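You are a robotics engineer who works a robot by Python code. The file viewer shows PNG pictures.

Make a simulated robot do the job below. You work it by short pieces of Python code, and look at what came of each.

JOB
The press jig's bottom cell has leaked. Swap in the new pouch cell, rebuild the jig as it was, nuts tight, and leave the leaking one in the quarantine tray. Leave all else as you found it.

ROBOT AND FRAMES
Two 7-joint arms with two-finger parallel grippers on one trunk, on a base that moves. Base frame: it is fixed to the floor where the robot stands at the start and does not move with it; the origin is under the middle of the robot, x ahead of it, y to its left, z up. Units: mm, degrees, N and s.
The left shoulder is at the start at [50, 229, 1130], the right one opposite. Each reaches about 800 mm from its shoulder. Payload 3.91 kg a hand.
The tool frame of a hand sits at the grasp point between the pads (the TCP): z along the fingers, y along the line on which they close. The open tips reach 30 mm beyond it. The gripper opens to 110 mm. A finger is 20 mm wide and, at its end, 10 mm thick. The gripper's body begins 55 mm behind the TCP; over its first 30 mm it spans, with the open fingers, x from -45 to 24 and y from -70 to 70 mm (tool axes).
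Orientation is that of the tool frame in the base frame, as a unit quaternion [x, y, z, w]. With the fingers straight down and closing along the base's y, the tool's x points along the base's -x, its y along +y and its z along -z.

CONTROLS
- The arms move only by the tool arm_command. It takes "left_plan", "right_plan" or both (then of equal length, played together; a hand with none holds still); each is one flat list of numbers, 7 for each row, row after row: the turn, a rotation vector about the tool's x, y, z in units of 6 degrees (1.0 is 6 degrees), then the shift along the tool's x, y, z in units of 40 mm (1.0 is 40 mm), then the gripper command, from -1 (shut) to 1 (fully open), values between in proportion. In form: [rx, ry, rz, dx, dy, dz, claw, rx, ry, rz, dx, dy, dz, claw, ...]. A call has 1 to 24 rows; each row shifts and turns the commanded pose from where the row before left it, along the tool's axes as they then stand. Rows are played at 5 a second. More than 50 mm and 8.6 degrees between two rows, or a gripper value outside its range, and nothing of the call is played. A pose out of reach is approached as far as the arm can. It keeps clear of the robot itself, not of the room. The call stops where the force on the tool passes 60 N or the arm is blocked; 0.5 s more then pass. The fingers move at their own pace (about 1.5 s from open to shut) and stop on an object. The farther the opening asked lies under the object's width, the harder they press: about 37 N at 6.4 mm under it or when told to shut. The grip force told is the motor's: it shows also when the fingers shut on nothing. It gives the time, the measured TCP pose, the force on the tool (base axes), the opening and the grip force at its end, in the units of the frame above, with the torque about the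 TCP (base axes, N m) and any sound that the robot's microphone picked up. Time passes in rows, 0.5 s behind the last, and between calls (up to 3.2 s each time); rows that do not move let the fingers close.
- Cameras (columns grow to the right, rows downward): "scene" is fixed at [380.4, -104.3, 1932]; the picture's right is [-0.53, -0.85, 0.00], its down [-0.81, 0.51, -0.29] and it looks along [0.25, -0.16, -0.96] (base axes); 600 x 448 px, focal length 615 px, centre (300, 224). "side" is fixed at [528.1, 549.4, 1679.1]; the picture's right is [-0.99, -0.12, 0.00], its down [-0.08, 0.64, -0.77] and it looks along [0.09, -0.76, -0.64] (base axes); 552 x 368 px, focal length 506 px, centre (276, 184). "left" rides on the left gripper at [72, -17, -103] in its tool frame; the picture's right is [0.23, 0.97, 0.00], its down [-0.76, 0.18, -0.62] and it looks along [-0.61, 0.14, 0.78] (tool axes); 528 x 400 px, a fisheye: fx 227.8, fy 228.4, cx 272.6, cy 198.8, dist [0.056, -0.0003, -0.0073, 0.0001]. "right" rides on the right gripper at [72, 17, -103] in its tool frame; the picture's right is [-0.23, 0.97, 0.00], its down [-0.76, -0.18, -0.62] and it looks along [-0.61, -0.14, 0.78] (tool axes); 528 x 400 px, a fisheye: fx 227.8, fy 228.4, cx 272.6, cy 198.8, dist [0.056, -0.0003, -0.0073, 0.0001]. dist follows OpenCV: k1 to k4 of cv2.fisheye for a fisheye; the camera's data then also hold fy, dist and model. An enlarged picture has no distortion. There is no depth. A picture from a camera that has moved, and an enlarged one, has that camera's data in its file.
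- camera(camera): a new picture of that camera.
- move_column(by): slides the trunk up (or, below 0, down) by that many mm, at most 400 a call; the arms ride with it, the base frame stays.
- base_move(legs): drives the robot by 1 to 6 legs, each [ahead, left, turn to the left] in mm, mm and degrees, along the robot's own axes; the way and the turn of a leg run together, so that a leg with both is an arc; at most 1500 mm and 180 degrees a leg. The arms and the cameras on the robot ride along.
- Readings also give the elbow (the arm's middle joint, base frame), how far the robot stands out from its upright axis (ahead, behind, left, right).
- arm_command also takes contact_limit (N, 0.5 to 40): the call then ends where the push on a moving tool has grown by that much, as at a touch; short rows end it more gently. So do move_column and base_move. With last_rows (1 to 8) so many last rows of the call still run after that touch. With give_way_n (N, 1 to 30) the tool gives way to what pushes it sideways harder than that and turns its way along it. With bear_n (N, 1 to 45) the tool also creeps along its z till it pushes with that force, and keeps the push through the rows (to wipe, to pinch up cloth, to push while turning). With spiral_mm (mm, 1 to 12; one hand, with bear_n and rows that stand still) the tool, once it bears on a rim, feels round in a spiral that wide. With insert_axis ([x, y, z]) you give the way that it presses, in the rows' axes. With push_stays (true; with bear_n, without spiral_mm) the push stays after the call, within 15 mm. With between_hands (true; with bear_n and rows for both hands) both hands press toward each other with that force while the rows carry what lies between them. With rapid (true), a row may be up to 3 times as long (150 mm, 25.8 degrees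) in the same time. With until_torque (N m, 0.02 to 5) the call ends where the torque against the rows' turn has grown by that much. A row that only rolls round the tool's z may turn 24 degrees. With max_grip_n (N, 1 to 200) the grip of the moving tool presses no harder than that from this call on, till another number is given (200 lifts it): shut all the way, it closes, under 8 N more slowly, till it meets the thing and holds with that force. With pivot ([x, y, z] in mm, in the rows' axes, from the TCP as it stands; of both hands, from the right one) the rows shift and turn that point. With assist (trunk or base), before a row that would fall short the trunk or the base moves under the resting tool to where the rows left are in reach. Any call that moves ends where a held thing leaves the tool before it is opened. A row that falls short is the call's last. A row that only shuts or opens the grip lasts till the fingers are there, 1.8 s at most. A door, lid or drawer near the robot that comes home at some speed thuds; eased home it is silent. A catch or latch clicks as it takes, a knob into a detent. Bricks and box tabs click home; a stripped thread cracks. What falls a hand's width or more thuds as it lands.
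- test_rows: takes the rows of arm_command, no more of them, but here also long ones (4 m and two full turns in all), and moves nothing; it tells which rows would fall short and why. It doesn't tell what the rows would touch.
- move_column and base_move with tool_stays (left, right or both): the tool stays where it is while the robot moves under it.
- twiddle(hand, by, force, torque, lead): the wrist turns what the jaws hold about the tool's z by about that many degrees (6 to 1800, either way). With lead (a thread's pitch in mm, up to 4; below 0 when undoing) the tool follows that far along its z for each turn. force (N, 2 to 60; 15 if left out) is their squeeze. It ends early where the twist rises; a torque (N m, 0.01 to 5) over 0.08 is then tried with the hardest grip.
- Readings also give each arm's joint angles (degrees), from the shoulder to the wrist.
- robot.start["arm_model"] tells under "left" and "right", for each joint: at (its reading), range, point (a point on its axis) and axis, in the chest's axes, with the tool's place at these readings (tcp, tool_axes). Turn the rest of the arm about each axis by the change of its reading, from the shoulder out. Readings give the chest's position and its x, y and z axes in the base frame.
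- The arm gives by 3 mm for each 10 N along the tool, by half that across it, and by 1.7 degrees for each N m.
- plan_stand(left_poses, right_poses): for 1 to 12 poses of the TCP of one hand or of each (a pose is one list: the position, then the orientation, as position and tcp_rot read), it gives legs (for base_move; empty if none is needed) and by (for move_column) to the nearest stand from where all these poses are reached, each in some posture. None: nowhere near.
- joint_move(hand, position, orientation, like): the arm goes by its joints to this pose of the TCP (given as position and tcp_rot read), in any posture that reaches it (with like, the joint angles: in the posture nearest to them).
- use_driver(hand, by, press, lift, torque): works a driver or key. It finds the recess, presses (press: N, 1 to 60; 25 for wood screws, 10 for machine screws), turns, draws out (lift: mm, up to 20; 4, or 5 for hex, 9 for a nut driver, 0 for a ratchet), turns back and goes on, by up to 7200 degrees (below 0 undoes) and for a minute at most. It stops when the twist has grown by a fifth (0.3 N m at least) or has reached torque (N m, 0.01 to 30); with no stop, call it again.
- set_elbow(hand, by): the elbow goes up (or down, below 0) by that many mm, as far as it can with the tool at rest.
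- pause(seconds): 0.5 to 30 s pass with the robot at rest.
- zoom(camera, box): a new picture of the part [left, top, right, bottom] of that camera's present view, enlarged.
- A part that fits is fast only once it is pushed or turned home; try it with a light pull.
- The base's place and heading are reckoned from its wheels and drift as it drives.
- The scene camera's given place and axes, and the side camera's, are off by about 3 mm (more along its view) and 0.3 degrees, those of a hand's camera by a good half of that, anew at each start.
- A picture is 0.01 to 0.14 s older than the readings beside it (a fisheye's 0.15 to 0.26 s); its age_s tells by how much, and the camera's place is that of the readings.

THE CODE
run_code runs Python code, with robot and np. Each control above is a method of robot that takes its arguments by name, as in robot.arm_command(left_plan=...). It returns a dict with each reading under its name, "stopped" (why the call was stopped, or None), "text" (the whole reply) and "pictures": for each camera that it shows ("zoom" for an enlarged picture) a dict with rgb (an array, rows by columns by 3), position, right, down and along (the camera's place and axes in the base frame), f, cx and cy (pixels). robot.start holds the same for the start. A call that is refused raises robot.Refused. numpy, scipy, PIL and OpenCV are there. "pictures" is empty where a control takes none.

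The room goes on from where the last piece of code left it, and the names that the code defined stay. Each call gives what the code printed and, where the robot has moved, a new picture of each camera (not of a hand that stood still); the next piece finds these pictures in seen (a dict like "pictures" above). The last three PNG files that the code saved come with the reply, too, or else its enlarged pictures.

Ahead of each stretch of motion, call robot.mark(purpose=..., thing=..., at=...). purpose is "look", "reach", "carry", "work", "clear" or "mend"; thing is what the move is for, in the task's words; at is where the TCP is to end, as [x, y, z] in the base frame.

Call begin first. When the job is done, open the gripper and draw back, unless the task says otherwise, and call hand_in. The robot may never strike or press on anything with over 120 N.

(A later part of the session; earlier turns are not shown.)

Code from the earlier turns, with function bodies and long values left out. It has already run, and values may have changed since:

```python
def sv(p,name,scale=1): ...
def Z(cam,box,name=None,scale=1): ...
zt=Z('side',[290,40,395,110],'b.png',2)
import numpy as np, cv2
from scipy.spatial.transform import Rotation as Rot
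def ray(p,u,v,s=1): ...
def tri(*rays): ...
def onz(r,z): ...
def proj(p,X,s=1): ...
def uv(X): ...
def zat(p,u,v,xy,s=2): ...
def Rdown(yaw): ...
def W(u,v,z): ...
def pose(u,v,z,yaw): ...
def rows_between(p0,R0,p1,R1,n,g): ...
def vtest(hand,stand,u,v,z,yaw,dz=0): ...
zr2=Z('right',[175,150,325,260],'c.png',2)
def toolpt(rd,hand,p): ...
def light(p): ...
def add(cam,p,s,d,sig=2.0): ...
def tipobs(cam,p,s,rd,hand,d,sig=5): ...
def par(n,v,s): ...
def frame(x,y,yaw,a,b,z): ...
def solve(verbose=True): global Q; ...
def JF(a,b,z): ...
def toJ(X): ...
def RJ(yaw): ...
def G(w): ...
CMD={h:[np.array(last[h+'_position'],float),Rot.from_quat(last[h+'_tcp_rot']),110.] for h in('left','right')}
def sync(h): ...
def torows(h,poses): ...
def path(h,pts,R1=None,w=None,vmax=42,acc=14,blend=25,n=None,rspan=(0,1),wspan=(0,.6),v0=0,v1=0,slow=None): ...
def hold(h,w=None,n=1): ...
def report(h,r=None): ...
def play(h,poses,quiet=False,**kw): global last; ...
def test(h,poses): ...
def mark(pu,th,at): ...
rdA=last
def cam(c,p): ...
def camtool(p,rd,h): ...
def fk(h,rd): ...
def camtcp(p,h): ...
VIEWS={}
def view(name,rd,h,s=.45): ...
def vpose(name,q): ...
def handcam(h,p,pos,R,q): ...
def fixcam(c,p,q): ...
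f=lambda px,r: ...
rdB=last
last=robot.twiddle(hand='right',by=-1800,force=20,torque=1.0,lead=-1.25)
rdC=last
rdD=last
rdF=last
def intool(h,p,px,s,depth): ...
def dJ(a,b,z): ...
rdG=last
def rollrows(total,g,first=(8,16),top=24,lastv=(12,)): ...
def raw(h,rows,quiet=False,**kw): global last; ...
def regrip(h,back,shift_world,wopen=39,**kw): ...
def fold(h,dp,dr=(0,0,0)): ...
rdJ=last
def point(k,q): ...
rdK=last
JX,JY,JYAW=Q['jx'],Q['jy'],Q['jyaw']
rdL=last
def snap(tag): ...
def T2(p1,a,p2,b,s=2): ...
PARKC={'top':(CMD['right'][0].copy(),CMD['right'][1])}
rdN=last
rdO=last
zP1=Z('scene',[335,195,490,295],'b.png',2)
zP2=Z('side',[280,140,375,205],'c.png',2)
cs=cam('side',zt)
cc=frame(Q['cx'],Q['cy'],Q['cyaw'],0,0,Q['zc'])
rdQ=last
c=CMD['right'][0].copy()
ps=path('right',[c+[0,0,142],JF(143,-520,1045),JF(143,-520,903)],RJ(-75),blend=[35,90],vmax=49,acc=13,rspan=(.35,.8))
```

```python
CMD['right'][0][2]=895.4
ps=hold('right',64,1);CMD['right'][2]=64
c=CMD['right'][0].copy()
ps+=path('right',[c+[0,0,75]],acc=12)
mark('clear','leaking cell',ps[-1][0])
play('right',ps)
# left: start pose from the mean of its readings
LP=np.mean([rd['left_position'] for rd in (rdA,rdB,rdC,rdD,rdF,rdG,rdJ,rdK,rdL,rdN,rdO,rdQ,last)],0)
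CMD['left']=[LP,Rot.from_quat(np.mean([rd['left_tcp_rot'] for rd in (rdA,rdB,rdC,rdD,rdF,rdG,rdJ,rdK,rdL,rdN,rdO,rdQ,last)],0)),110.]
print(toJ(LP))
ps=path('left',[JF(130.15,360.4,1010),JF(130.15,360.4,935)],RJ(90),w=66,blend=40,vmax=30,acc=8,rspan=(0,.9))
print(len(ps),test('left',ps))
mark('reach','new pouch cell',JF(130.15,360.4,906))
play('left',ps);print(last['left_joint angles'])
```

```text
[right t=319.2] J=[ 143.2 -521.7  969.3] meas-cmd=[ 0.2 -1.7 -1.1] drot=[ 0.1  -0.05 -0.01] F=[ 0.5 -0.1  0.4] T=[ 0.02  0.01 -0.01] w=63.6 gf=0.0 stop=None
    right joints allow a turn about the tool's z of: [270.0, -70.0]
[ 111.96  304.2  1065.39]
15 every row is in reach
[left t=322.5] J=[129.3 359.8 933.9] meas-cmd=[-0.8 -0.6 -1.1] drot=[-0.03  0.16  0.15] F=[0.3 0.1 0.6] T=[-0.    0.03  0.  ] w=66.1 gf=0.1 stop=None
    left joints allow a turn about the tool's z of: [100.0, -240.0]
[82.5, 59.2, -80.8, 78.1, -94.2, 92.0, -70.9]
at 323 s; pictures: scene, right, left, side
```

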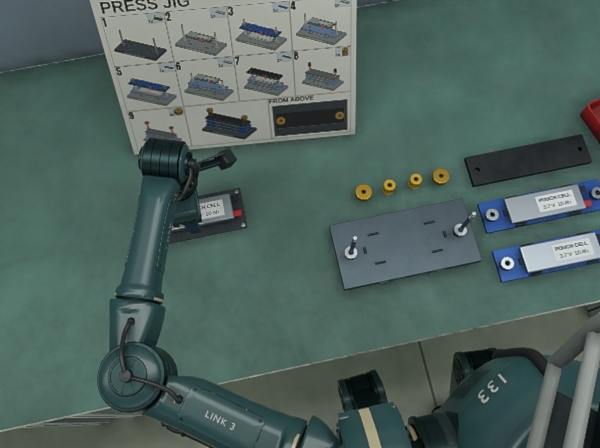

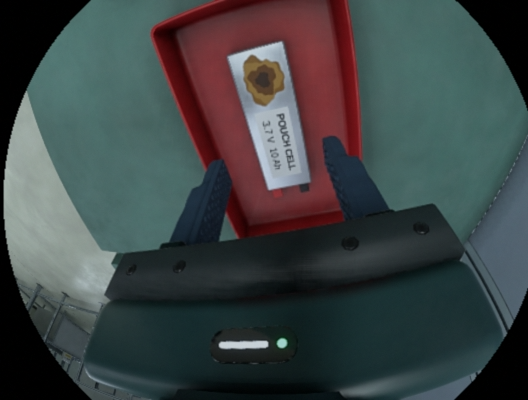

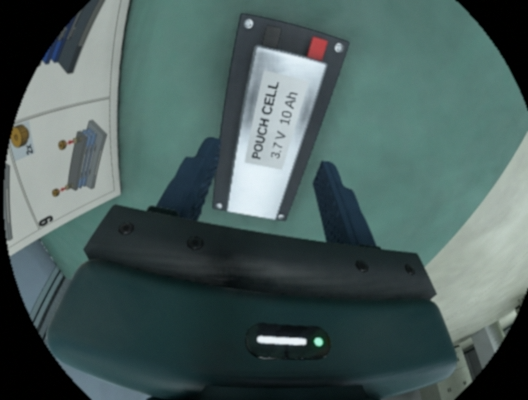

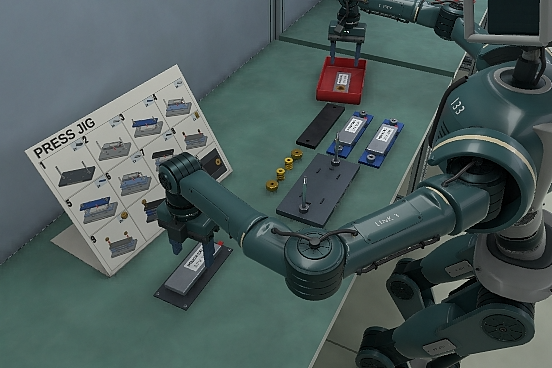

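```python
rdS=last
zS=Z('left',[175,10,375,230],'a.png',2)
zS2=Z('side',[150,225,242,286],'b.png',2)
zS3=Z('scene',[335,195,490,295],'c.png',2)
view('S',rdS,'left',.6)
for k in ['lab1','lab2','lab3','lab4','sNR','sFR','red1','red2']: print(k,proj(handcam('left',zS,*VIEWS['S'][:2],Q),point(k,Q),2))
```

```text
lab1 [410.48 805.38]
lab2 [552.79 834.38]
lab3 [666.17 467.12]
lab4 [480.99 416.41]
sNR [810.72 280.84]
sFR [407.34 153.59]
red1 [695.3  225.98]
red2 [759.98 246.6 ]
at 323 s; pictures: a.png, b.png, c.png
```

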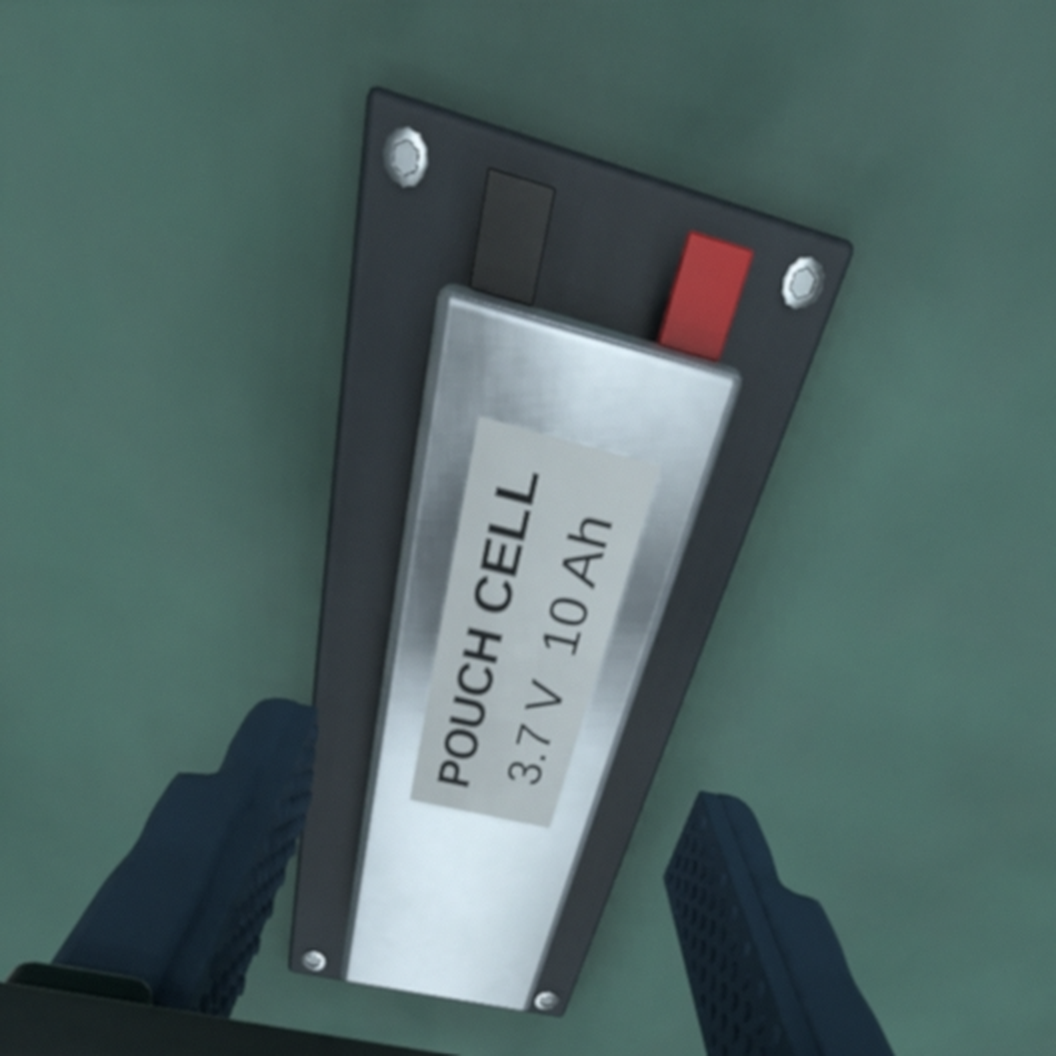

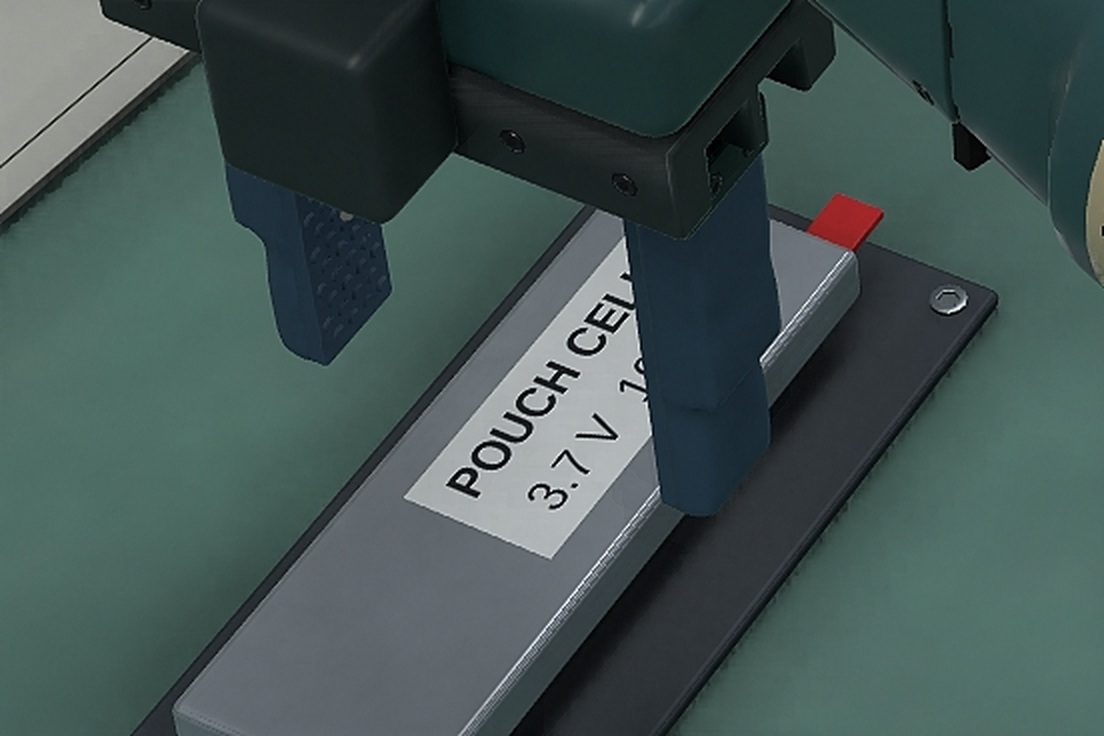

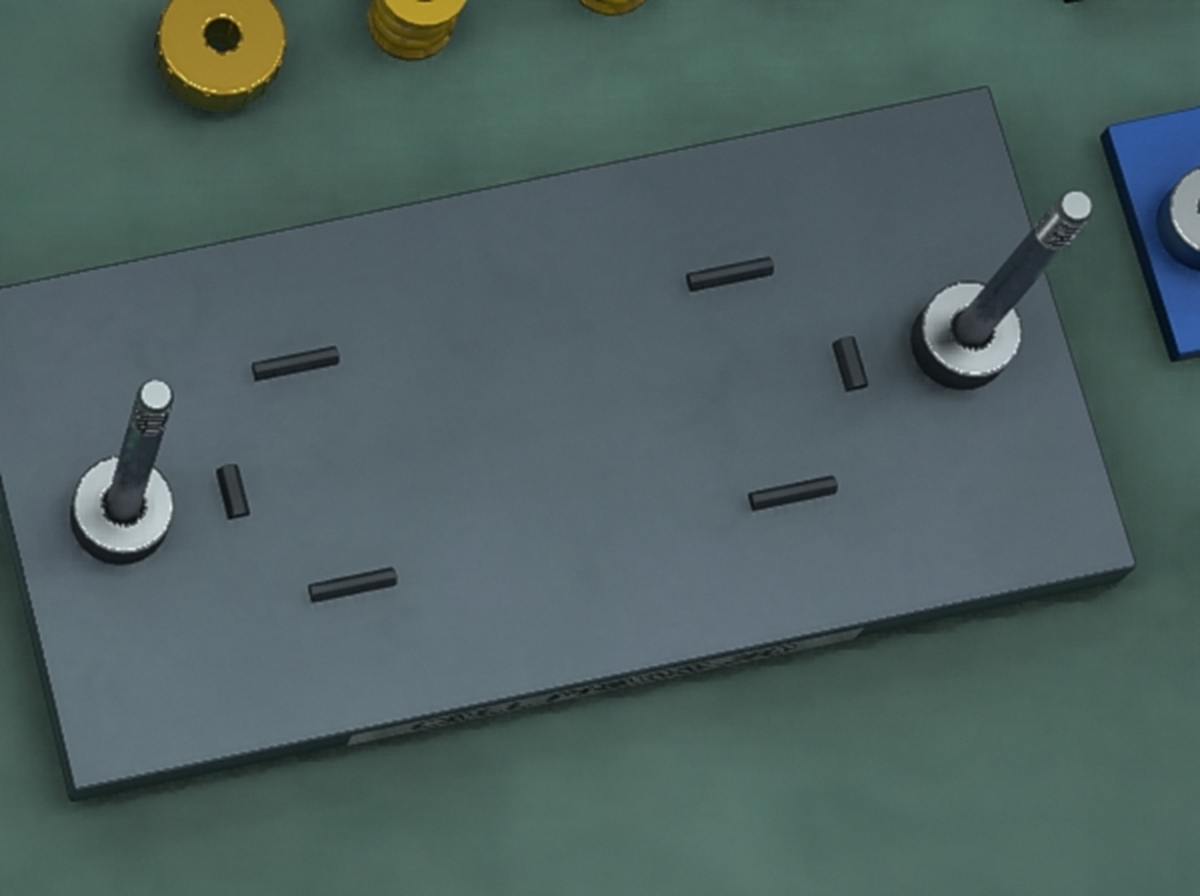

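```python
add('S',zS,2,{'lab1':(410,799),'lab2':(550,828),'lab4':(479,417),'sNR':(803,283),'sFR':(406,157),'sFL':(314,960),'sNL':(546,1000),'red1':(690,231),'red2':(753,251)},2)
add('S',zS,2,{('vt','S',1,1):(700,790),('vt','S',-1,1):(664,877),('vt','S',1,-1):(317,707)},3)
add('side',zS2,2,{'lab1':(403,497),'lab2':(552,559),'sNR':(948,299),'red1':(836,192),'red2':(885,210)},2)
add('side',zS2,2,{('vt','S',-1,-1):(326,366),('vt','S',1,-1):(392,291)},3)
solve(False)
pS,RS=vpose('S',Q);cc=frame(Q['cx'],Q['cy'],Q['cyaw'],0,0,Q['zc'])
dr=np.degrees((RS*Rdown(Q['cyaw']+90).inv()).as_rotvec())
print('tool',toJ(pS),'cell',toJ(cc),'rot err',dr,'cyaw',Q['cyaw']-JYAW,[round(Q[f'left_t{i}'],2) for i in range(3)], 'rods',toJ(point('rodL',Q)),toJ(point('rodR',Q)))
cs=cam('scene',zS3)
for n,px in [('FL',(296,363)),('FR',(730,274)),('NL',(353,585)),('NR',(793,493)),('L',(233,491)),('R',(850,363)),('Lin',(244,489)),('NLin',(351,577))]: print(n,toJ(onz(ray(cs,*px,2),877)))
CMD['left'][0]=pS.copy();CMD['left'][1]=RS
tg=cc.copy();tg[2]=Q['zc']-12+1.8+30
ps=path('left',[tg],Rdown(Q['cyaw']+90),w=60,acc=8,wspan=(0,1))
ps+=[(ps[-1][0],ps[-1][1],0)]*2
mark('reach','new pouch cell',tg)
play('left',ps,max_grip_n=14)
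zT=Z('left',[175,10,375,230],'a.png',2);rdT=last
```

```text
tool [129.16 359.7  934.78] cell [130.51 360.31 885.18] rot err [0.04 0.17 0.17] cyaw 0.0014386202344383037 [np.float64(1.36), np.float64(2.57), np.float64(-0.34)] rods [  0.07 100.14 977.22] [ -0.   -99.95 977.22]
FL [ 27.02  51.93 877.  ]
FR [ 26.9  -51.99 877.  ]
NL [-26.91  52.01 877.  ]
NR [-26.92 -51.97 877.  ]
L [  0.32  73.48 877.  ]
R [  0.29 -73.31 877.  ]
Lin [  0.26  70.9  877.  ]
NLin [-25.    51.99 877.  ]
[left t=325.7] J=[129.7 360.8 903.9] meas-cmd=[-0.8  0.5 -1.1] drot=[ 0.07  0.09 -0.33] F=[ 0.7 -0.4 -0.5] T=[-0.    0.06  0.  ] w=47.4 gf=11.2 stop=None
    left joints allow a turn about the tool's z of: [100.0, -240.0]
at 326 s; pictures: scene, left, side, a.png
```

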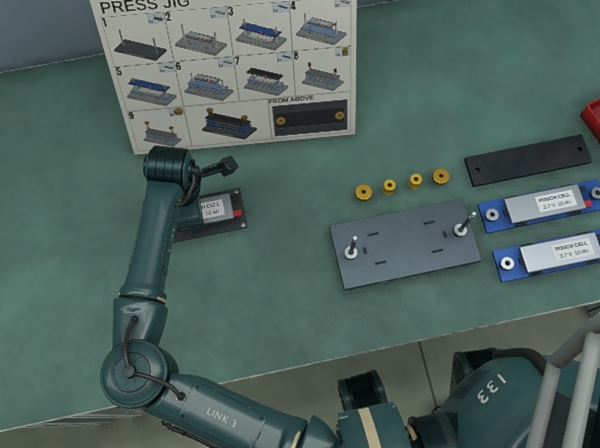

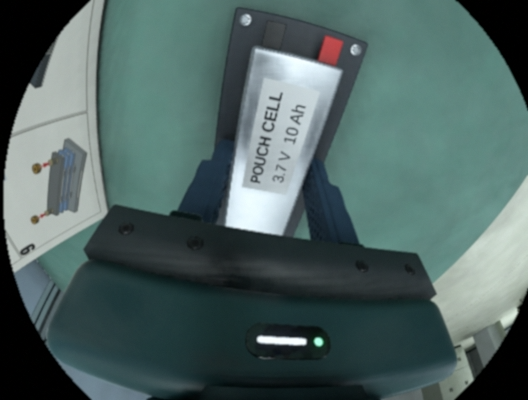

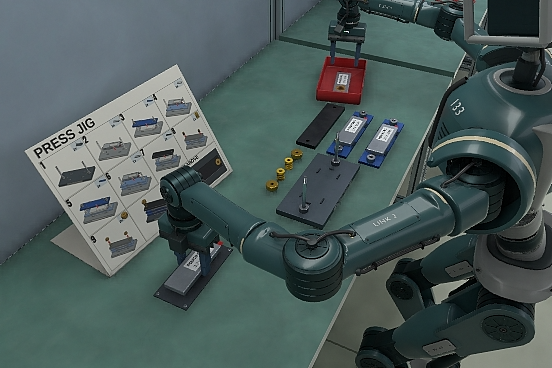

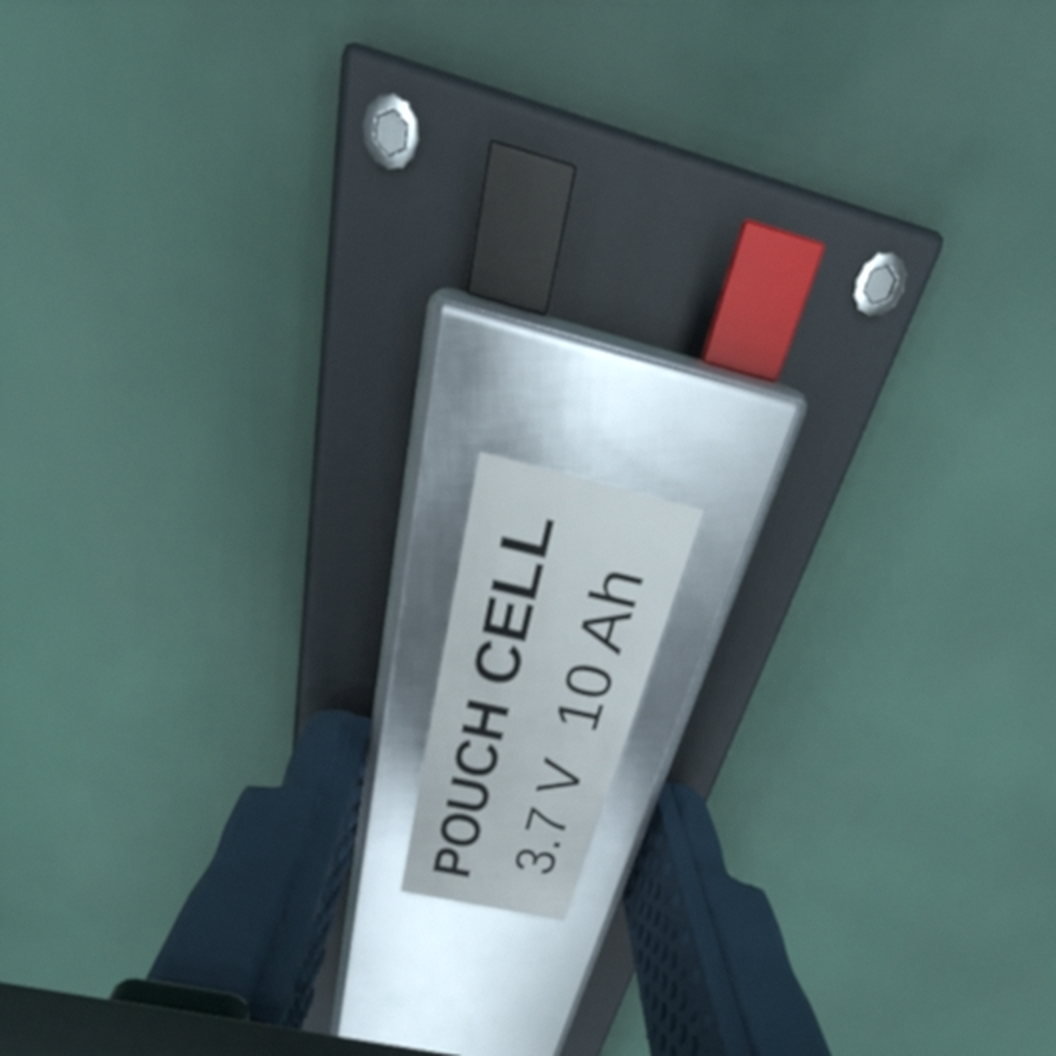

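```python
fold('left',(-.4,.2,-.7),(0,0,-.15))
c=CMD['left'][0].copy()
ps=path('left',[c+[0,0,140],JF(0,0,1048),JF(0,0,917)],RJ(90),blend=[100,35],vmax=46,acc=12,slow=(8,25,14))
print(len(ps),test('left',ps),[toJ(p[0]).round().tolist() for p in ps])
mark('carry','new pouch cell',JF(0,0,906))
play('left',ps);print(last['left_joint angles'])
```

```text
21 every row is in reach [[130.0, 361.0, 911.0], [130.0, 361.0, 929.0], [130.0, 360.0, 959.0], [128.0, 354.0, 988.0], [124.0, 343.0, 1012.0], [118.0, 326.0, 1029.0], [109.0, 302.0, 1040.0], [98.0, 273.0, 1045.0], [85.0, 235.0, 1046.0], [69.0, 192.0, 1046.0], [54.0, 149.0, 1046.0], [38.0, 106.0, 1047.0], [23.0, 64.0, 1047.0], [11.0, 30.0, 1048.0], [3.0, 8.0, 1039.0], [0.0, 0.0, 1017.0], [0.0, 0.0, 982.0], [0.0, 0.0, 954.0], [0.0, 0.0, 937.0], [0.0, 0.0, 923.0], [0.0, 0.0, 917.0]]
[left t=330.3] J=[  2.6   0.9 916.9] meas-cmd=[ 2.6  0.9 -0.1] drot=[0.07 0.09 0.24] F=[ 0.7  0.5 -1.9] T=[-0.03 -0.    0.02] w=47.4 gf=11.3 stop=None
    left joints allow a turn about the tool's z of: [160.0, -180.0]
[87.2, 25.5, -92.2, 109.0, -93.4, 87.7, -5.7]
at 330 s; pictures: scene, left, side
```

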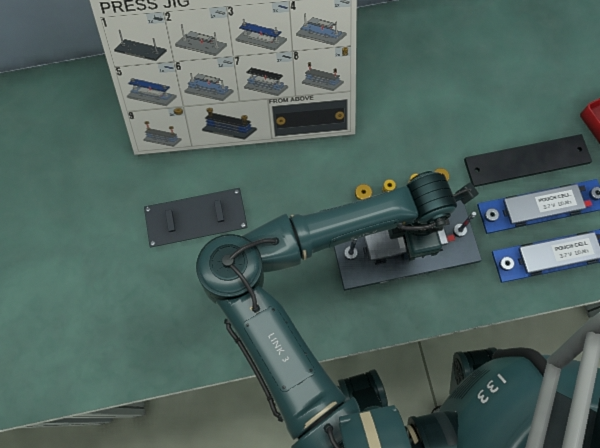

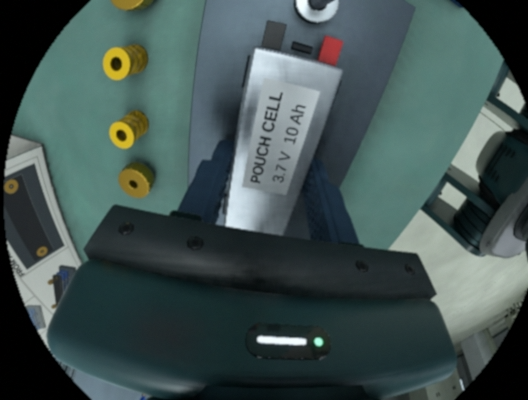

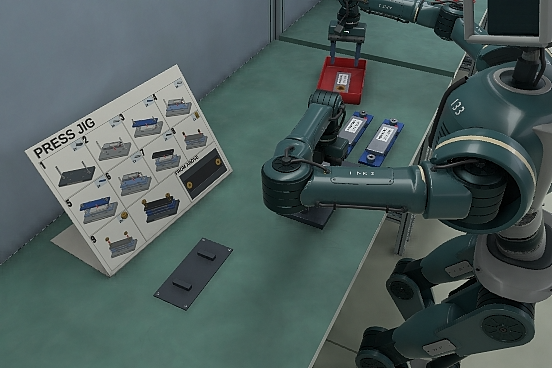

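```python
rdU=last
zU=Z('left',[215,0,400,150],'a.png',2)
zU2=Z('scene',[335,195,490,295],'b.png',2)
```

```text
at 330 s; pictures: a.png, b.png
```

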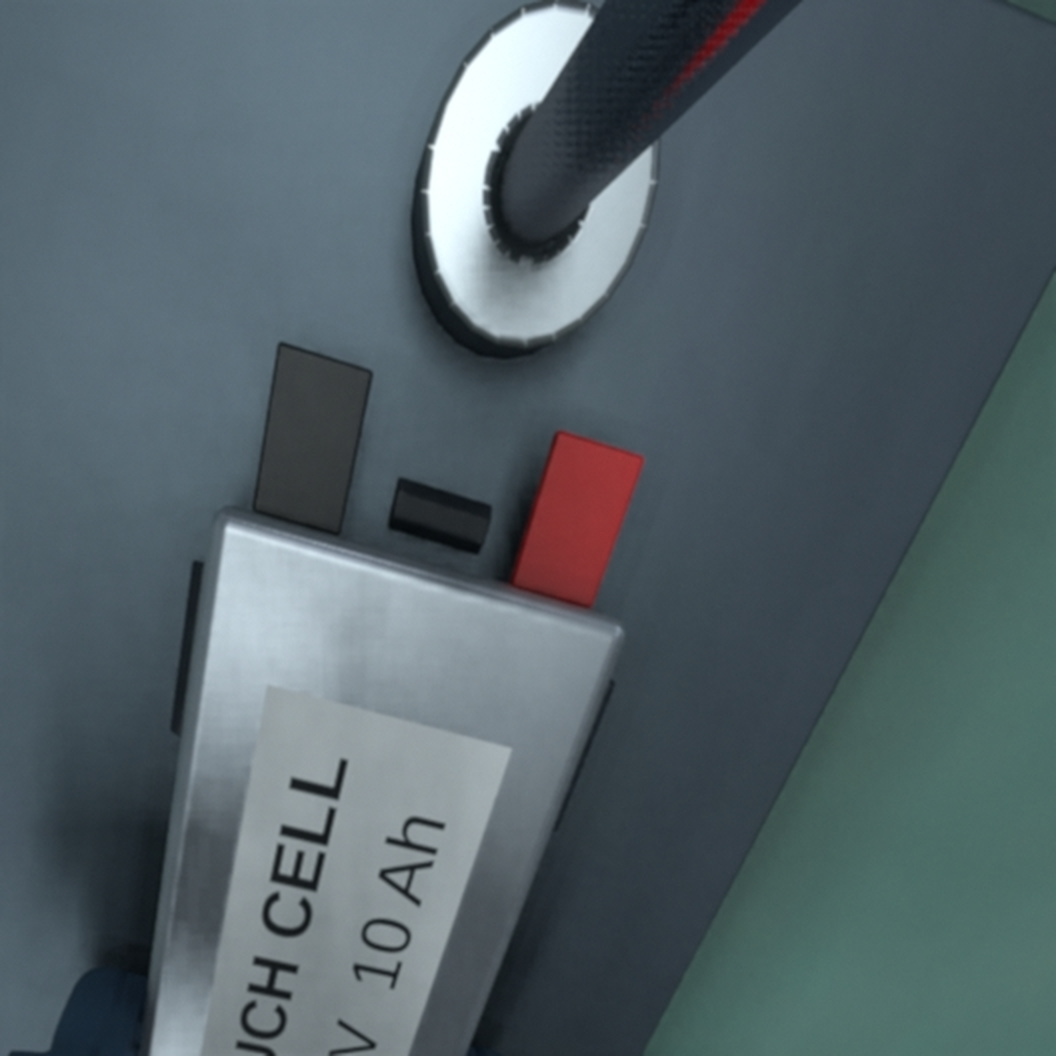

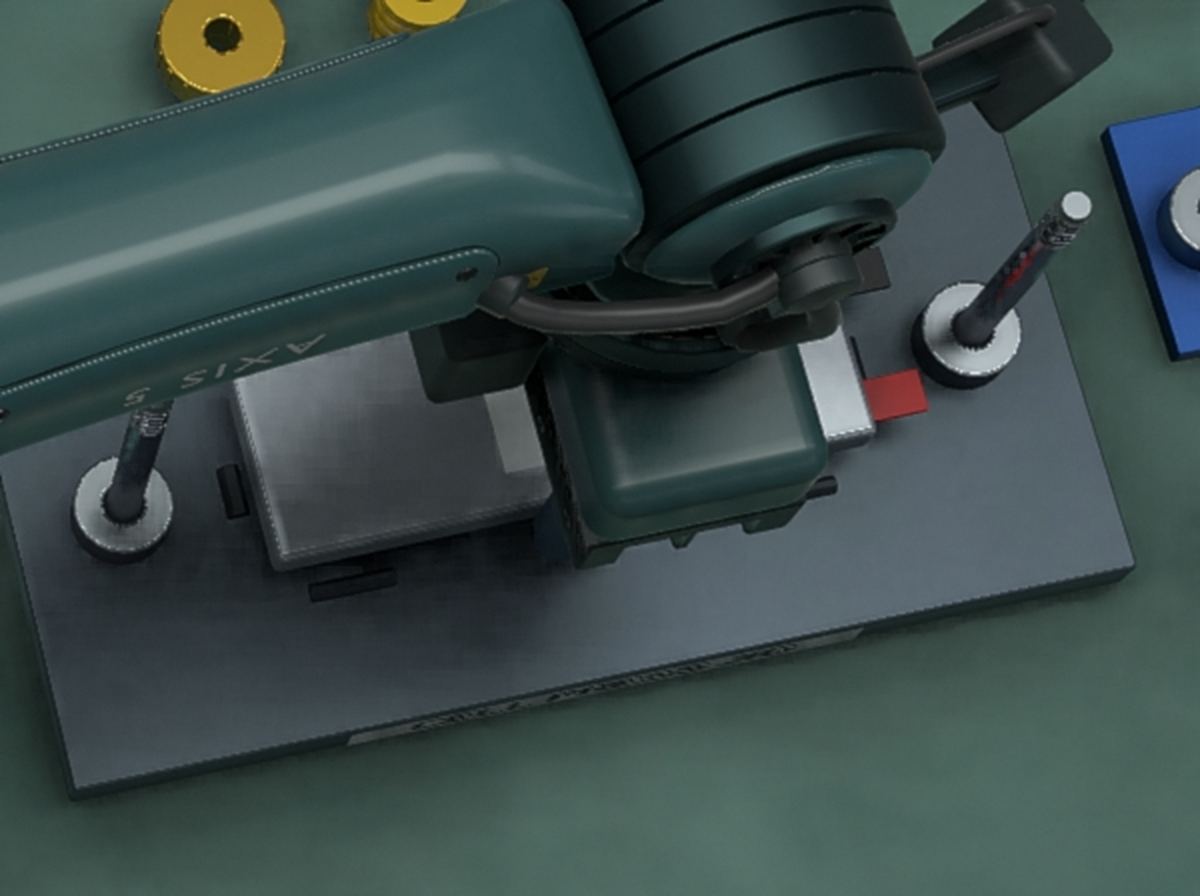

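```python
view('T',rdT,'left',.7)
add('T',zT,2,{'sNR':(880,284),'sFR':(391,132)},2)
add('T',zT,2,{'lab1':(401,890),'lab2':(566,919),'lab3':(704,512),'lab4':(479,452),'red1':(745,219),'red2':(825,243)},6)
view('U',rdU,'left',1.2)
add('U',zU,2,{('j',0,-100,12.3):(541,181),('j',0,-73.4,3):(440,515)},3)
solve(False)
pT,RT=vpose('T',Q);pU,RU=vpose('U',Q)
dep=pT[2]-Q['zc'];print('T',toJ(pT),'U',toJ(pU),'depth of cell top',dep)
zc_=pU[2]-dep
cu=cam('U',zU);cs=cam('scene',zU2)
print('hand: red1,red2,blk1,blk2,lab3,lab4',[toJ(onz(ray(cu,*px,2),z)) for px,z in [((558,431),zc_-5.4),((644,457),zc_-5.4),((279,343),zc_-5.4),((372,371),zc_-5.4),((512,749),zc_),((268,685),zc_)]])
print('scene new',[toJ(onz(ray(cs,*px,2),z)) for px,z in [((918,368),zc_-5.4),((929,409),zc_-5.4),((506,474),zc_),((281,561),zc_-.5)]])
print('scene old',[toJ(onz(ray(cs,*px,2),z)) for px,z in [((912,389),887-5.4),((923,431),887-5.4),((279,572),886.5)]])
```

```text
T [130.7  360.19 903.55] U [  1.71   1.09 916.42] depth of cell top 18.065200843766434
hand: red1,red2,blk1,blk2,lab3,lab4 [array([ -7.91, -82.59, 892.95]), array([-17.66, -82.75, 892.95]), array([ 22.07, -82.37, 892.95]), array([ 12.39, -82.54, 892.95]), array([-13.13, -53.67, 898.35]), array([ 16.86, -53.45, 898.35])]
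scene new [array([ -7.84, -83.35, 892.95]), array([-17.7 , -83.08, 892.95]), array([-13.74,  15.89, 898.35]), array([-22.66,  70.17, 897.85])]
scene old [array([ -9.76, -84.13, 881.6 ]), array([-19.93, -83.8 , 881.6 ]), array([-22.57,  69.36, 886.5 ])]
at 330 s; pictures: none, as the robot has not moved
```

```python
c=CMD['left'][0].copy();R1=Rot.from_euler('z',-.75,degrees=True)*CMD['left'][1]
ps=path('left',[c+dJ(-1.15,-1.05,-4),c+dJ(-1.15,-1.05,-17)],R1,vmax=2.5,acc=2,blend=1,rspan=(0,.3))
mark('carry','new pouch cell',JF(0,0,905))
play('left',ps,contact_limit=4)
```

```text
[left t=332.3] J=[  0.7  -1.7 906.1] meas-cmd=[ 1.9 -0.6  6.1] drot=[ 0.07  0.09 -0.25] F=[ 1.5  1.3 -2.2] T=[ 0.03 -0.02  0.  ] w=47.4 gf=11.1 stop=stopped in row 7 (left hand): the force on the tool changed by as much as was asked; the commanded pose now lies on the row's line, as far along as the tool got
    left joints allow a turn about the tool's z of: [160.0, -180.0] | stopped in row 7 (left hand): the force on the tool changed by as much as was asked; the commanded pose now lies on the row's line, as far along as the tool got
at 332 s; pictures: scene, left, side
```

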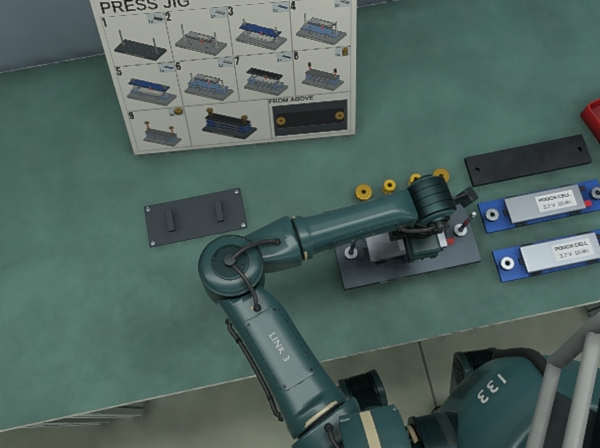

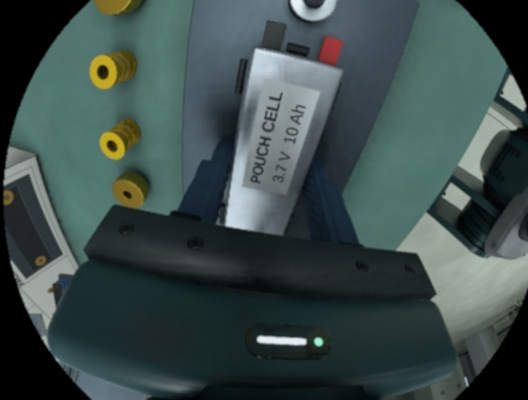

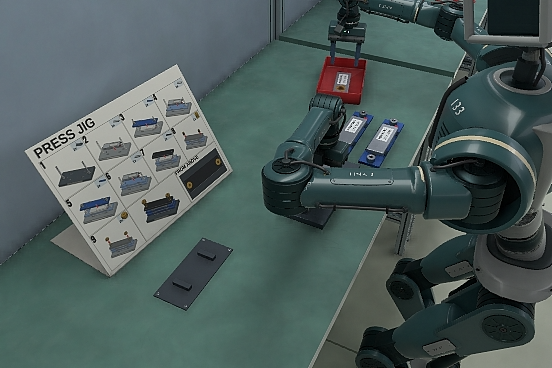

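```python
zV=Z('left',[215,0,400,150],'a.png',2)
zV2=Z('scene',[335,195,490,295],'b.png',2)
```

```text
at 332 s; pictures: a.png, b.png
```

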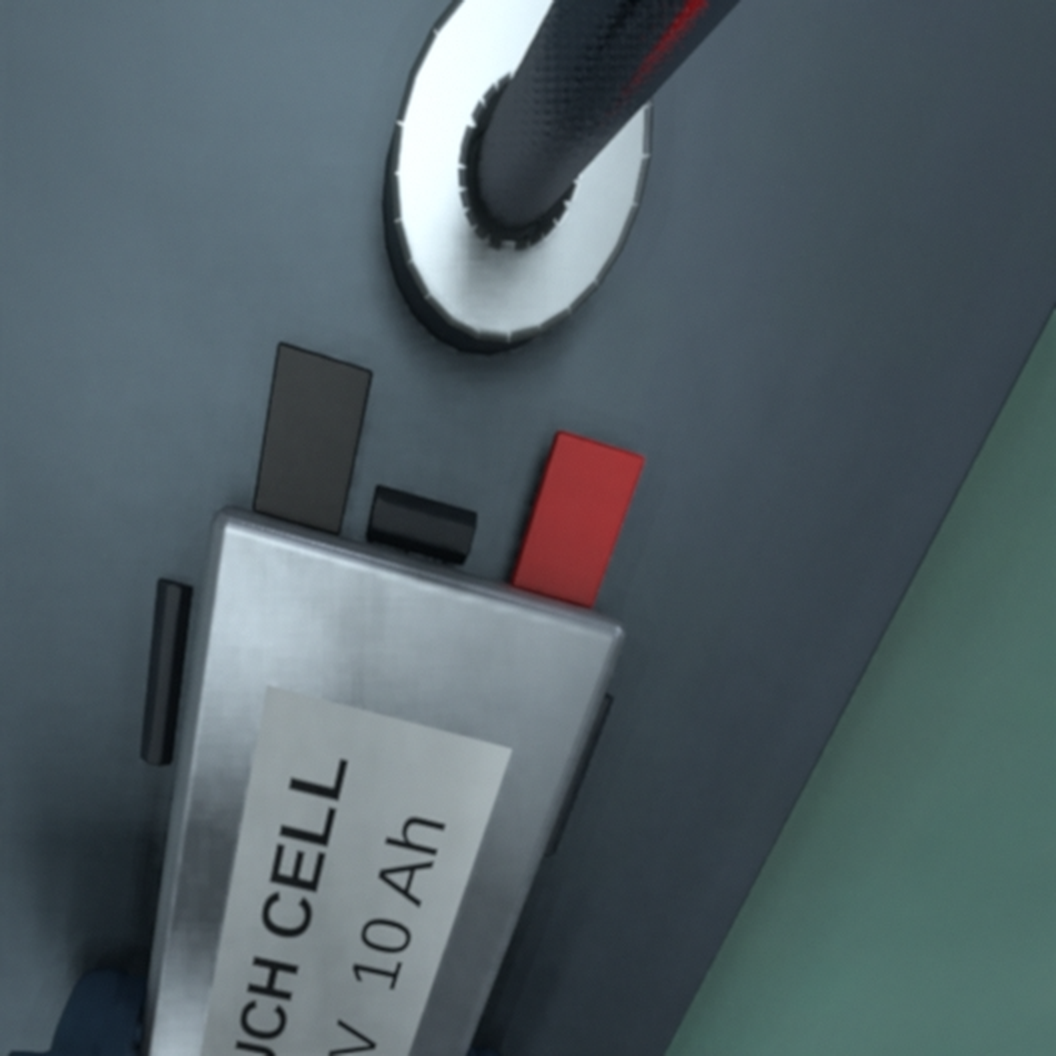

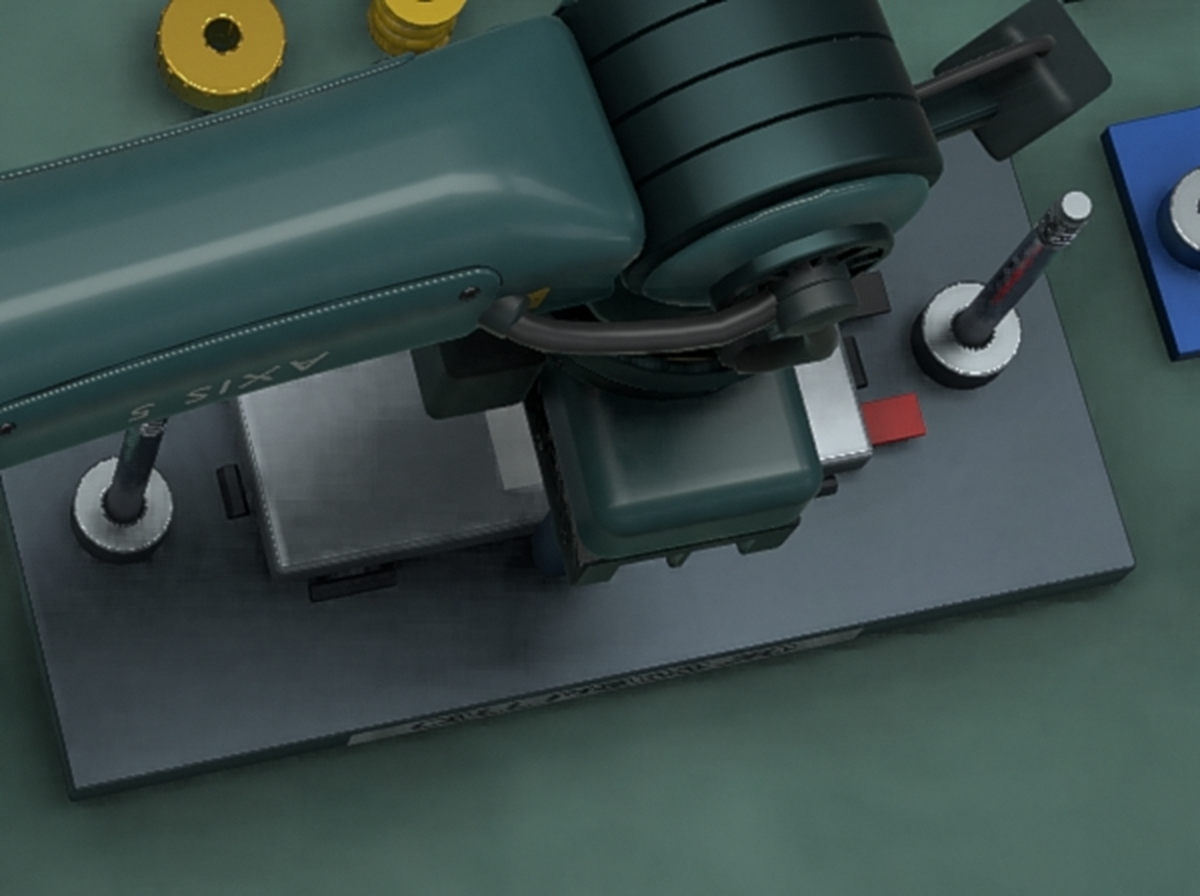

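```python
CMD['left'][0][2]=905.8
c=CMD['left'][0].copy();R1=Rot.from_euler('z',.4,degrees=True)*CMD['left'][1]
ps=path('left',[c+dJ(.25,.75,-.3),c+dJ(.25,.75,-4)],R1,vmax=1.2,acc=2,blend=.3,rspan=(0,.3))
play('left',ps,contact_limit=4)
zV2=Z('scene',[335,195,490,295],'b.png',2)
```

```text
[left t=333.4] J=[  0.7  -1.9 905.9] meas-cmd=[ 1.6 -1.6  4.1] drot=[-0.09  0.07 -0.08] F=[-0.2 -0.2  0.2] T=[-0.02 -0.07 -0.01] w=47.4 gf=11.4 stop=stopped in row 3 (left hand): the force on the tool changed by as much as was asked; the commanded pose now lies on the row's line, as far along as the tool got
    left joints allow a turn about the tool's z of: [160.0, -180.0] | stopped in row 3 (left hand): the force on the tool changed by as much as was asked; the commanded pose now lies on the row's line, as far along as the tool got
at 333 s; pictures: scene, side, b.png
```

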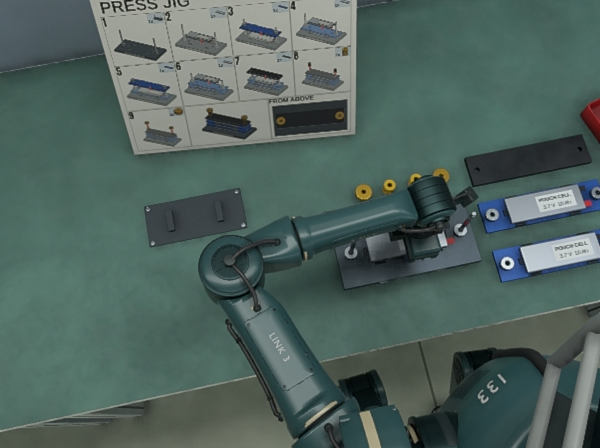

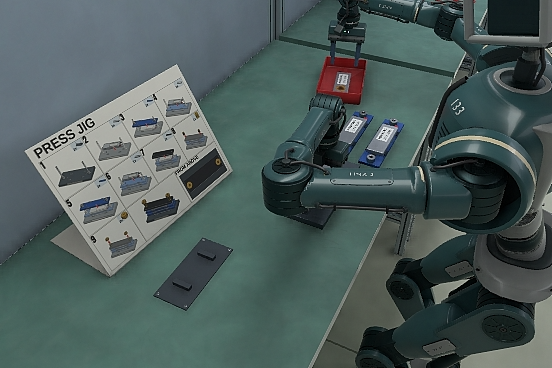

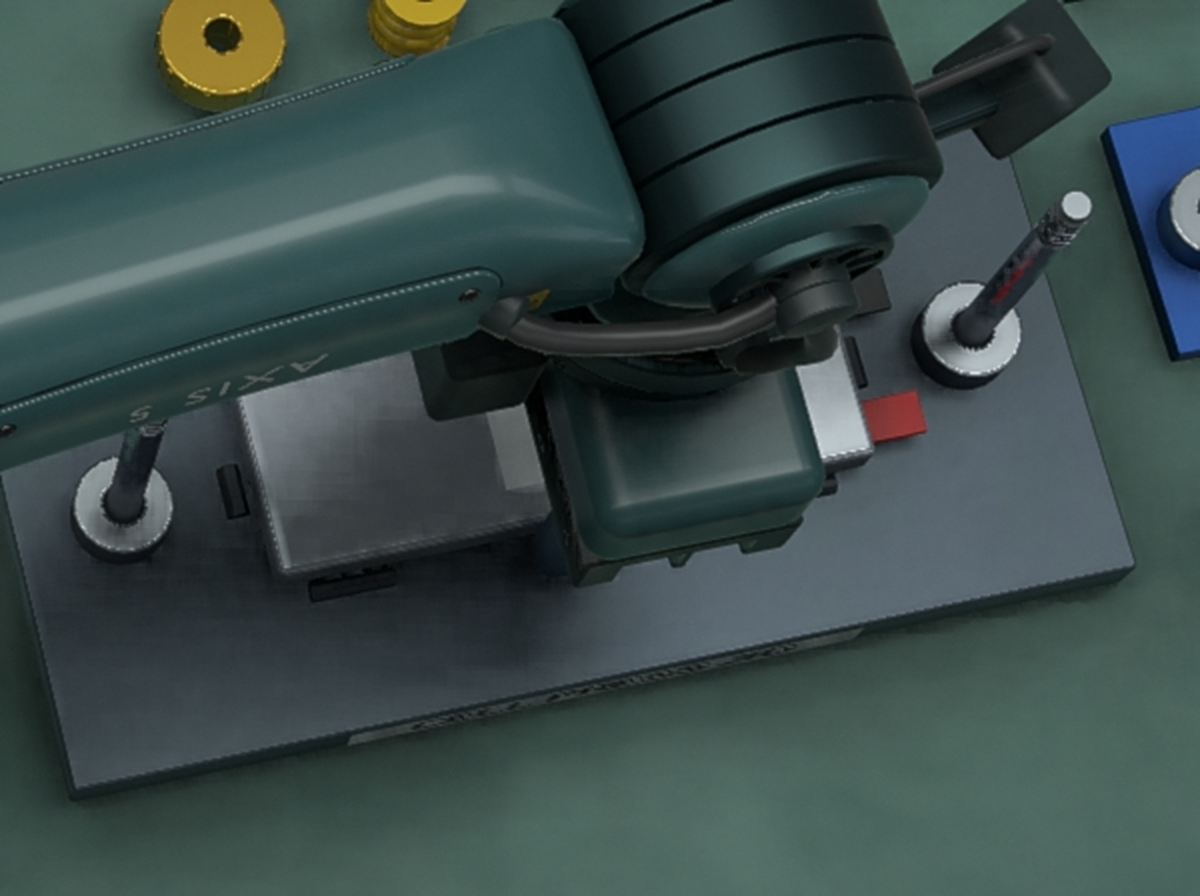

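```python
rdV=last
zV=Z('left',[215,0,400,150],'a.png',2)
zV3=Z('left',[270,15,340,75],'b.png',2)
```

```text
at 333 s; pictures: a.png, b.png
```

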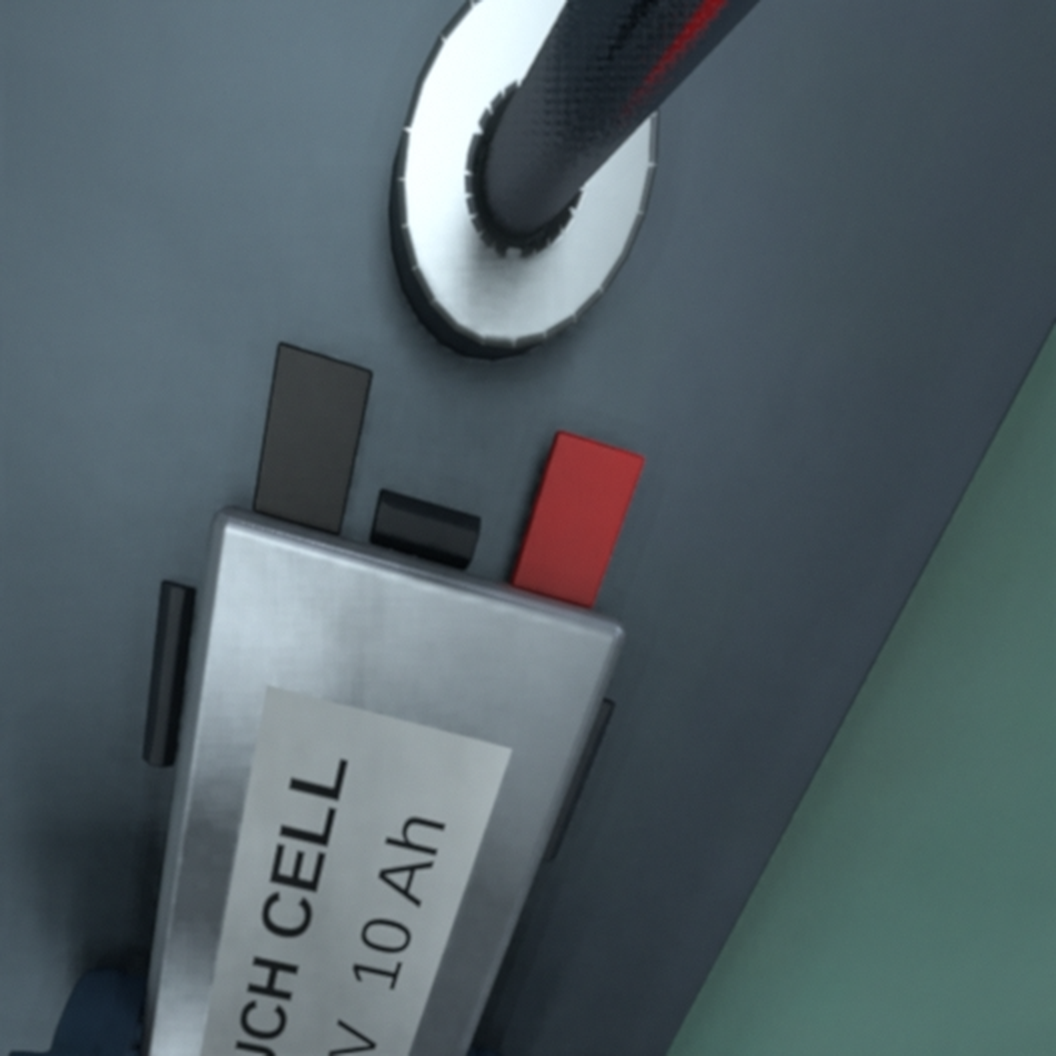

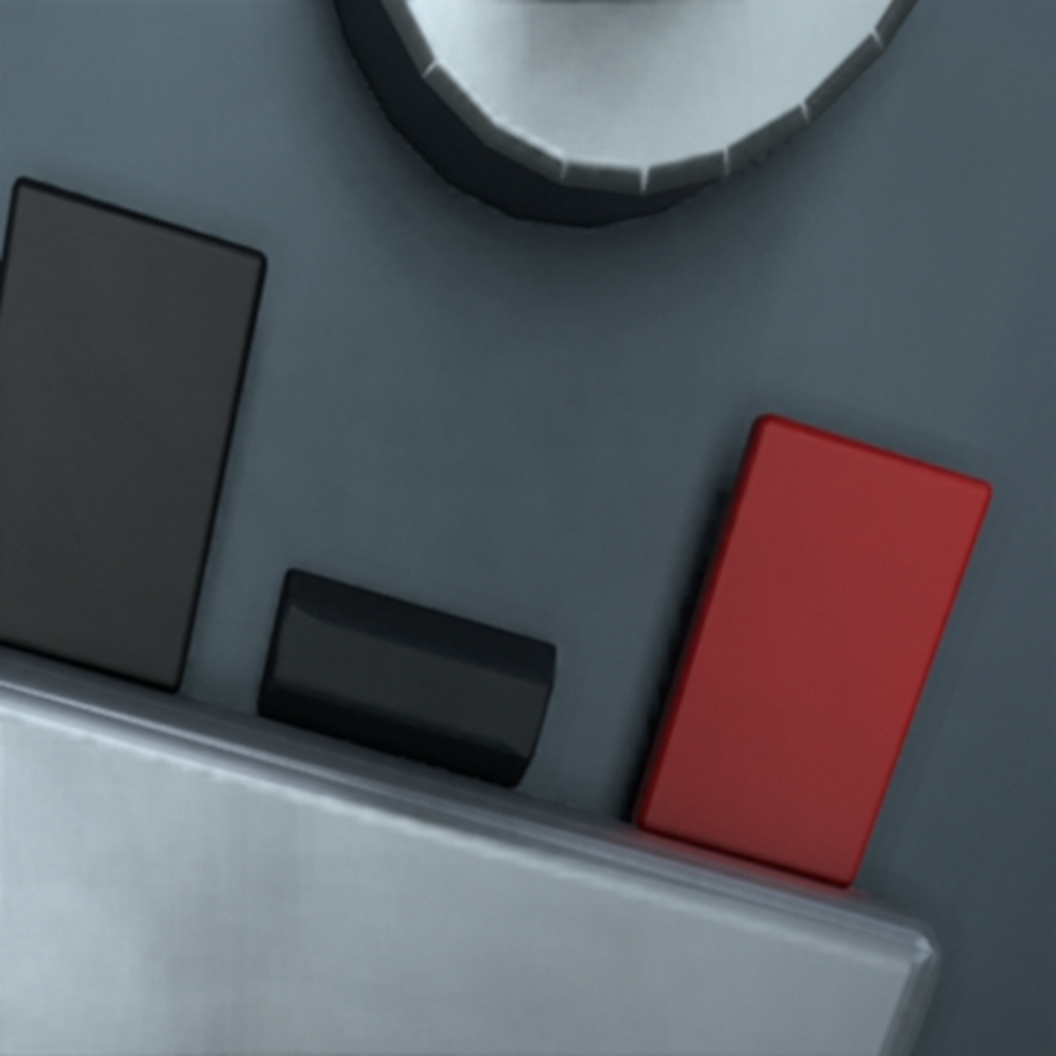

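```python
CMD['left'][0][2]=905.7
ps=hold('left',62,1);CMD['left'][2]=62
c=CMD['left'][0].copy()
ps+=path('left',[c+[0,0,135],JF(40,220,1040),JF(70,380,965)],w=80,blend=[45,70],vmax=45,acc=12,slow=(12,0,10),wspan=(.5,.9))
print(len(ps),[toJ(p[0]).round().tolist() for p in ps])
mark('clear','new pouch cell',ps[-1][0])
play('left',ps)
```

```text
19 [[-1.0, -0.0, 906.0], [-1.0, -0.0, 911.0], [-1.0, -0.0, 922.0], [-1.0, -0.0, 941.0], [-1.0, -0.0, 972.0], [-1.0, 0.0, 1004.0], [1.0, 8.0, 1027.0], [4.0, 27.0, 1039.0], [10.0, 57.0, 1041.0], [17.0, 96.0, 1040.0], [25.0, 138.0, 1040.0], [33.0, 180.0, 1039.0], [40.0, 222.0, 1032.0], [48.0, 262.0, 1019.0], [55.0, 301.0, 1002.0], [62.0, 335.0, 986.0], [66.0, 360.0, 975.0], [69.0, 375.0, 967.0], [70.0, 380.0, 965.0]]
[left t=337.8] J=[ 71.7 378.7 965. ] meas-cmd=[ 1.7 -1.3  0. ] drot=[-0.09  0.07  0.08] F=[-0.2  0.7  0.3] T=[0.01 0.   0.01] w=79.7 gf=0.1 stop=None
    left joints allow a turn about the tool's z of: [100.0, -240.0]
at 338 s; pictures: scene, left, side
```

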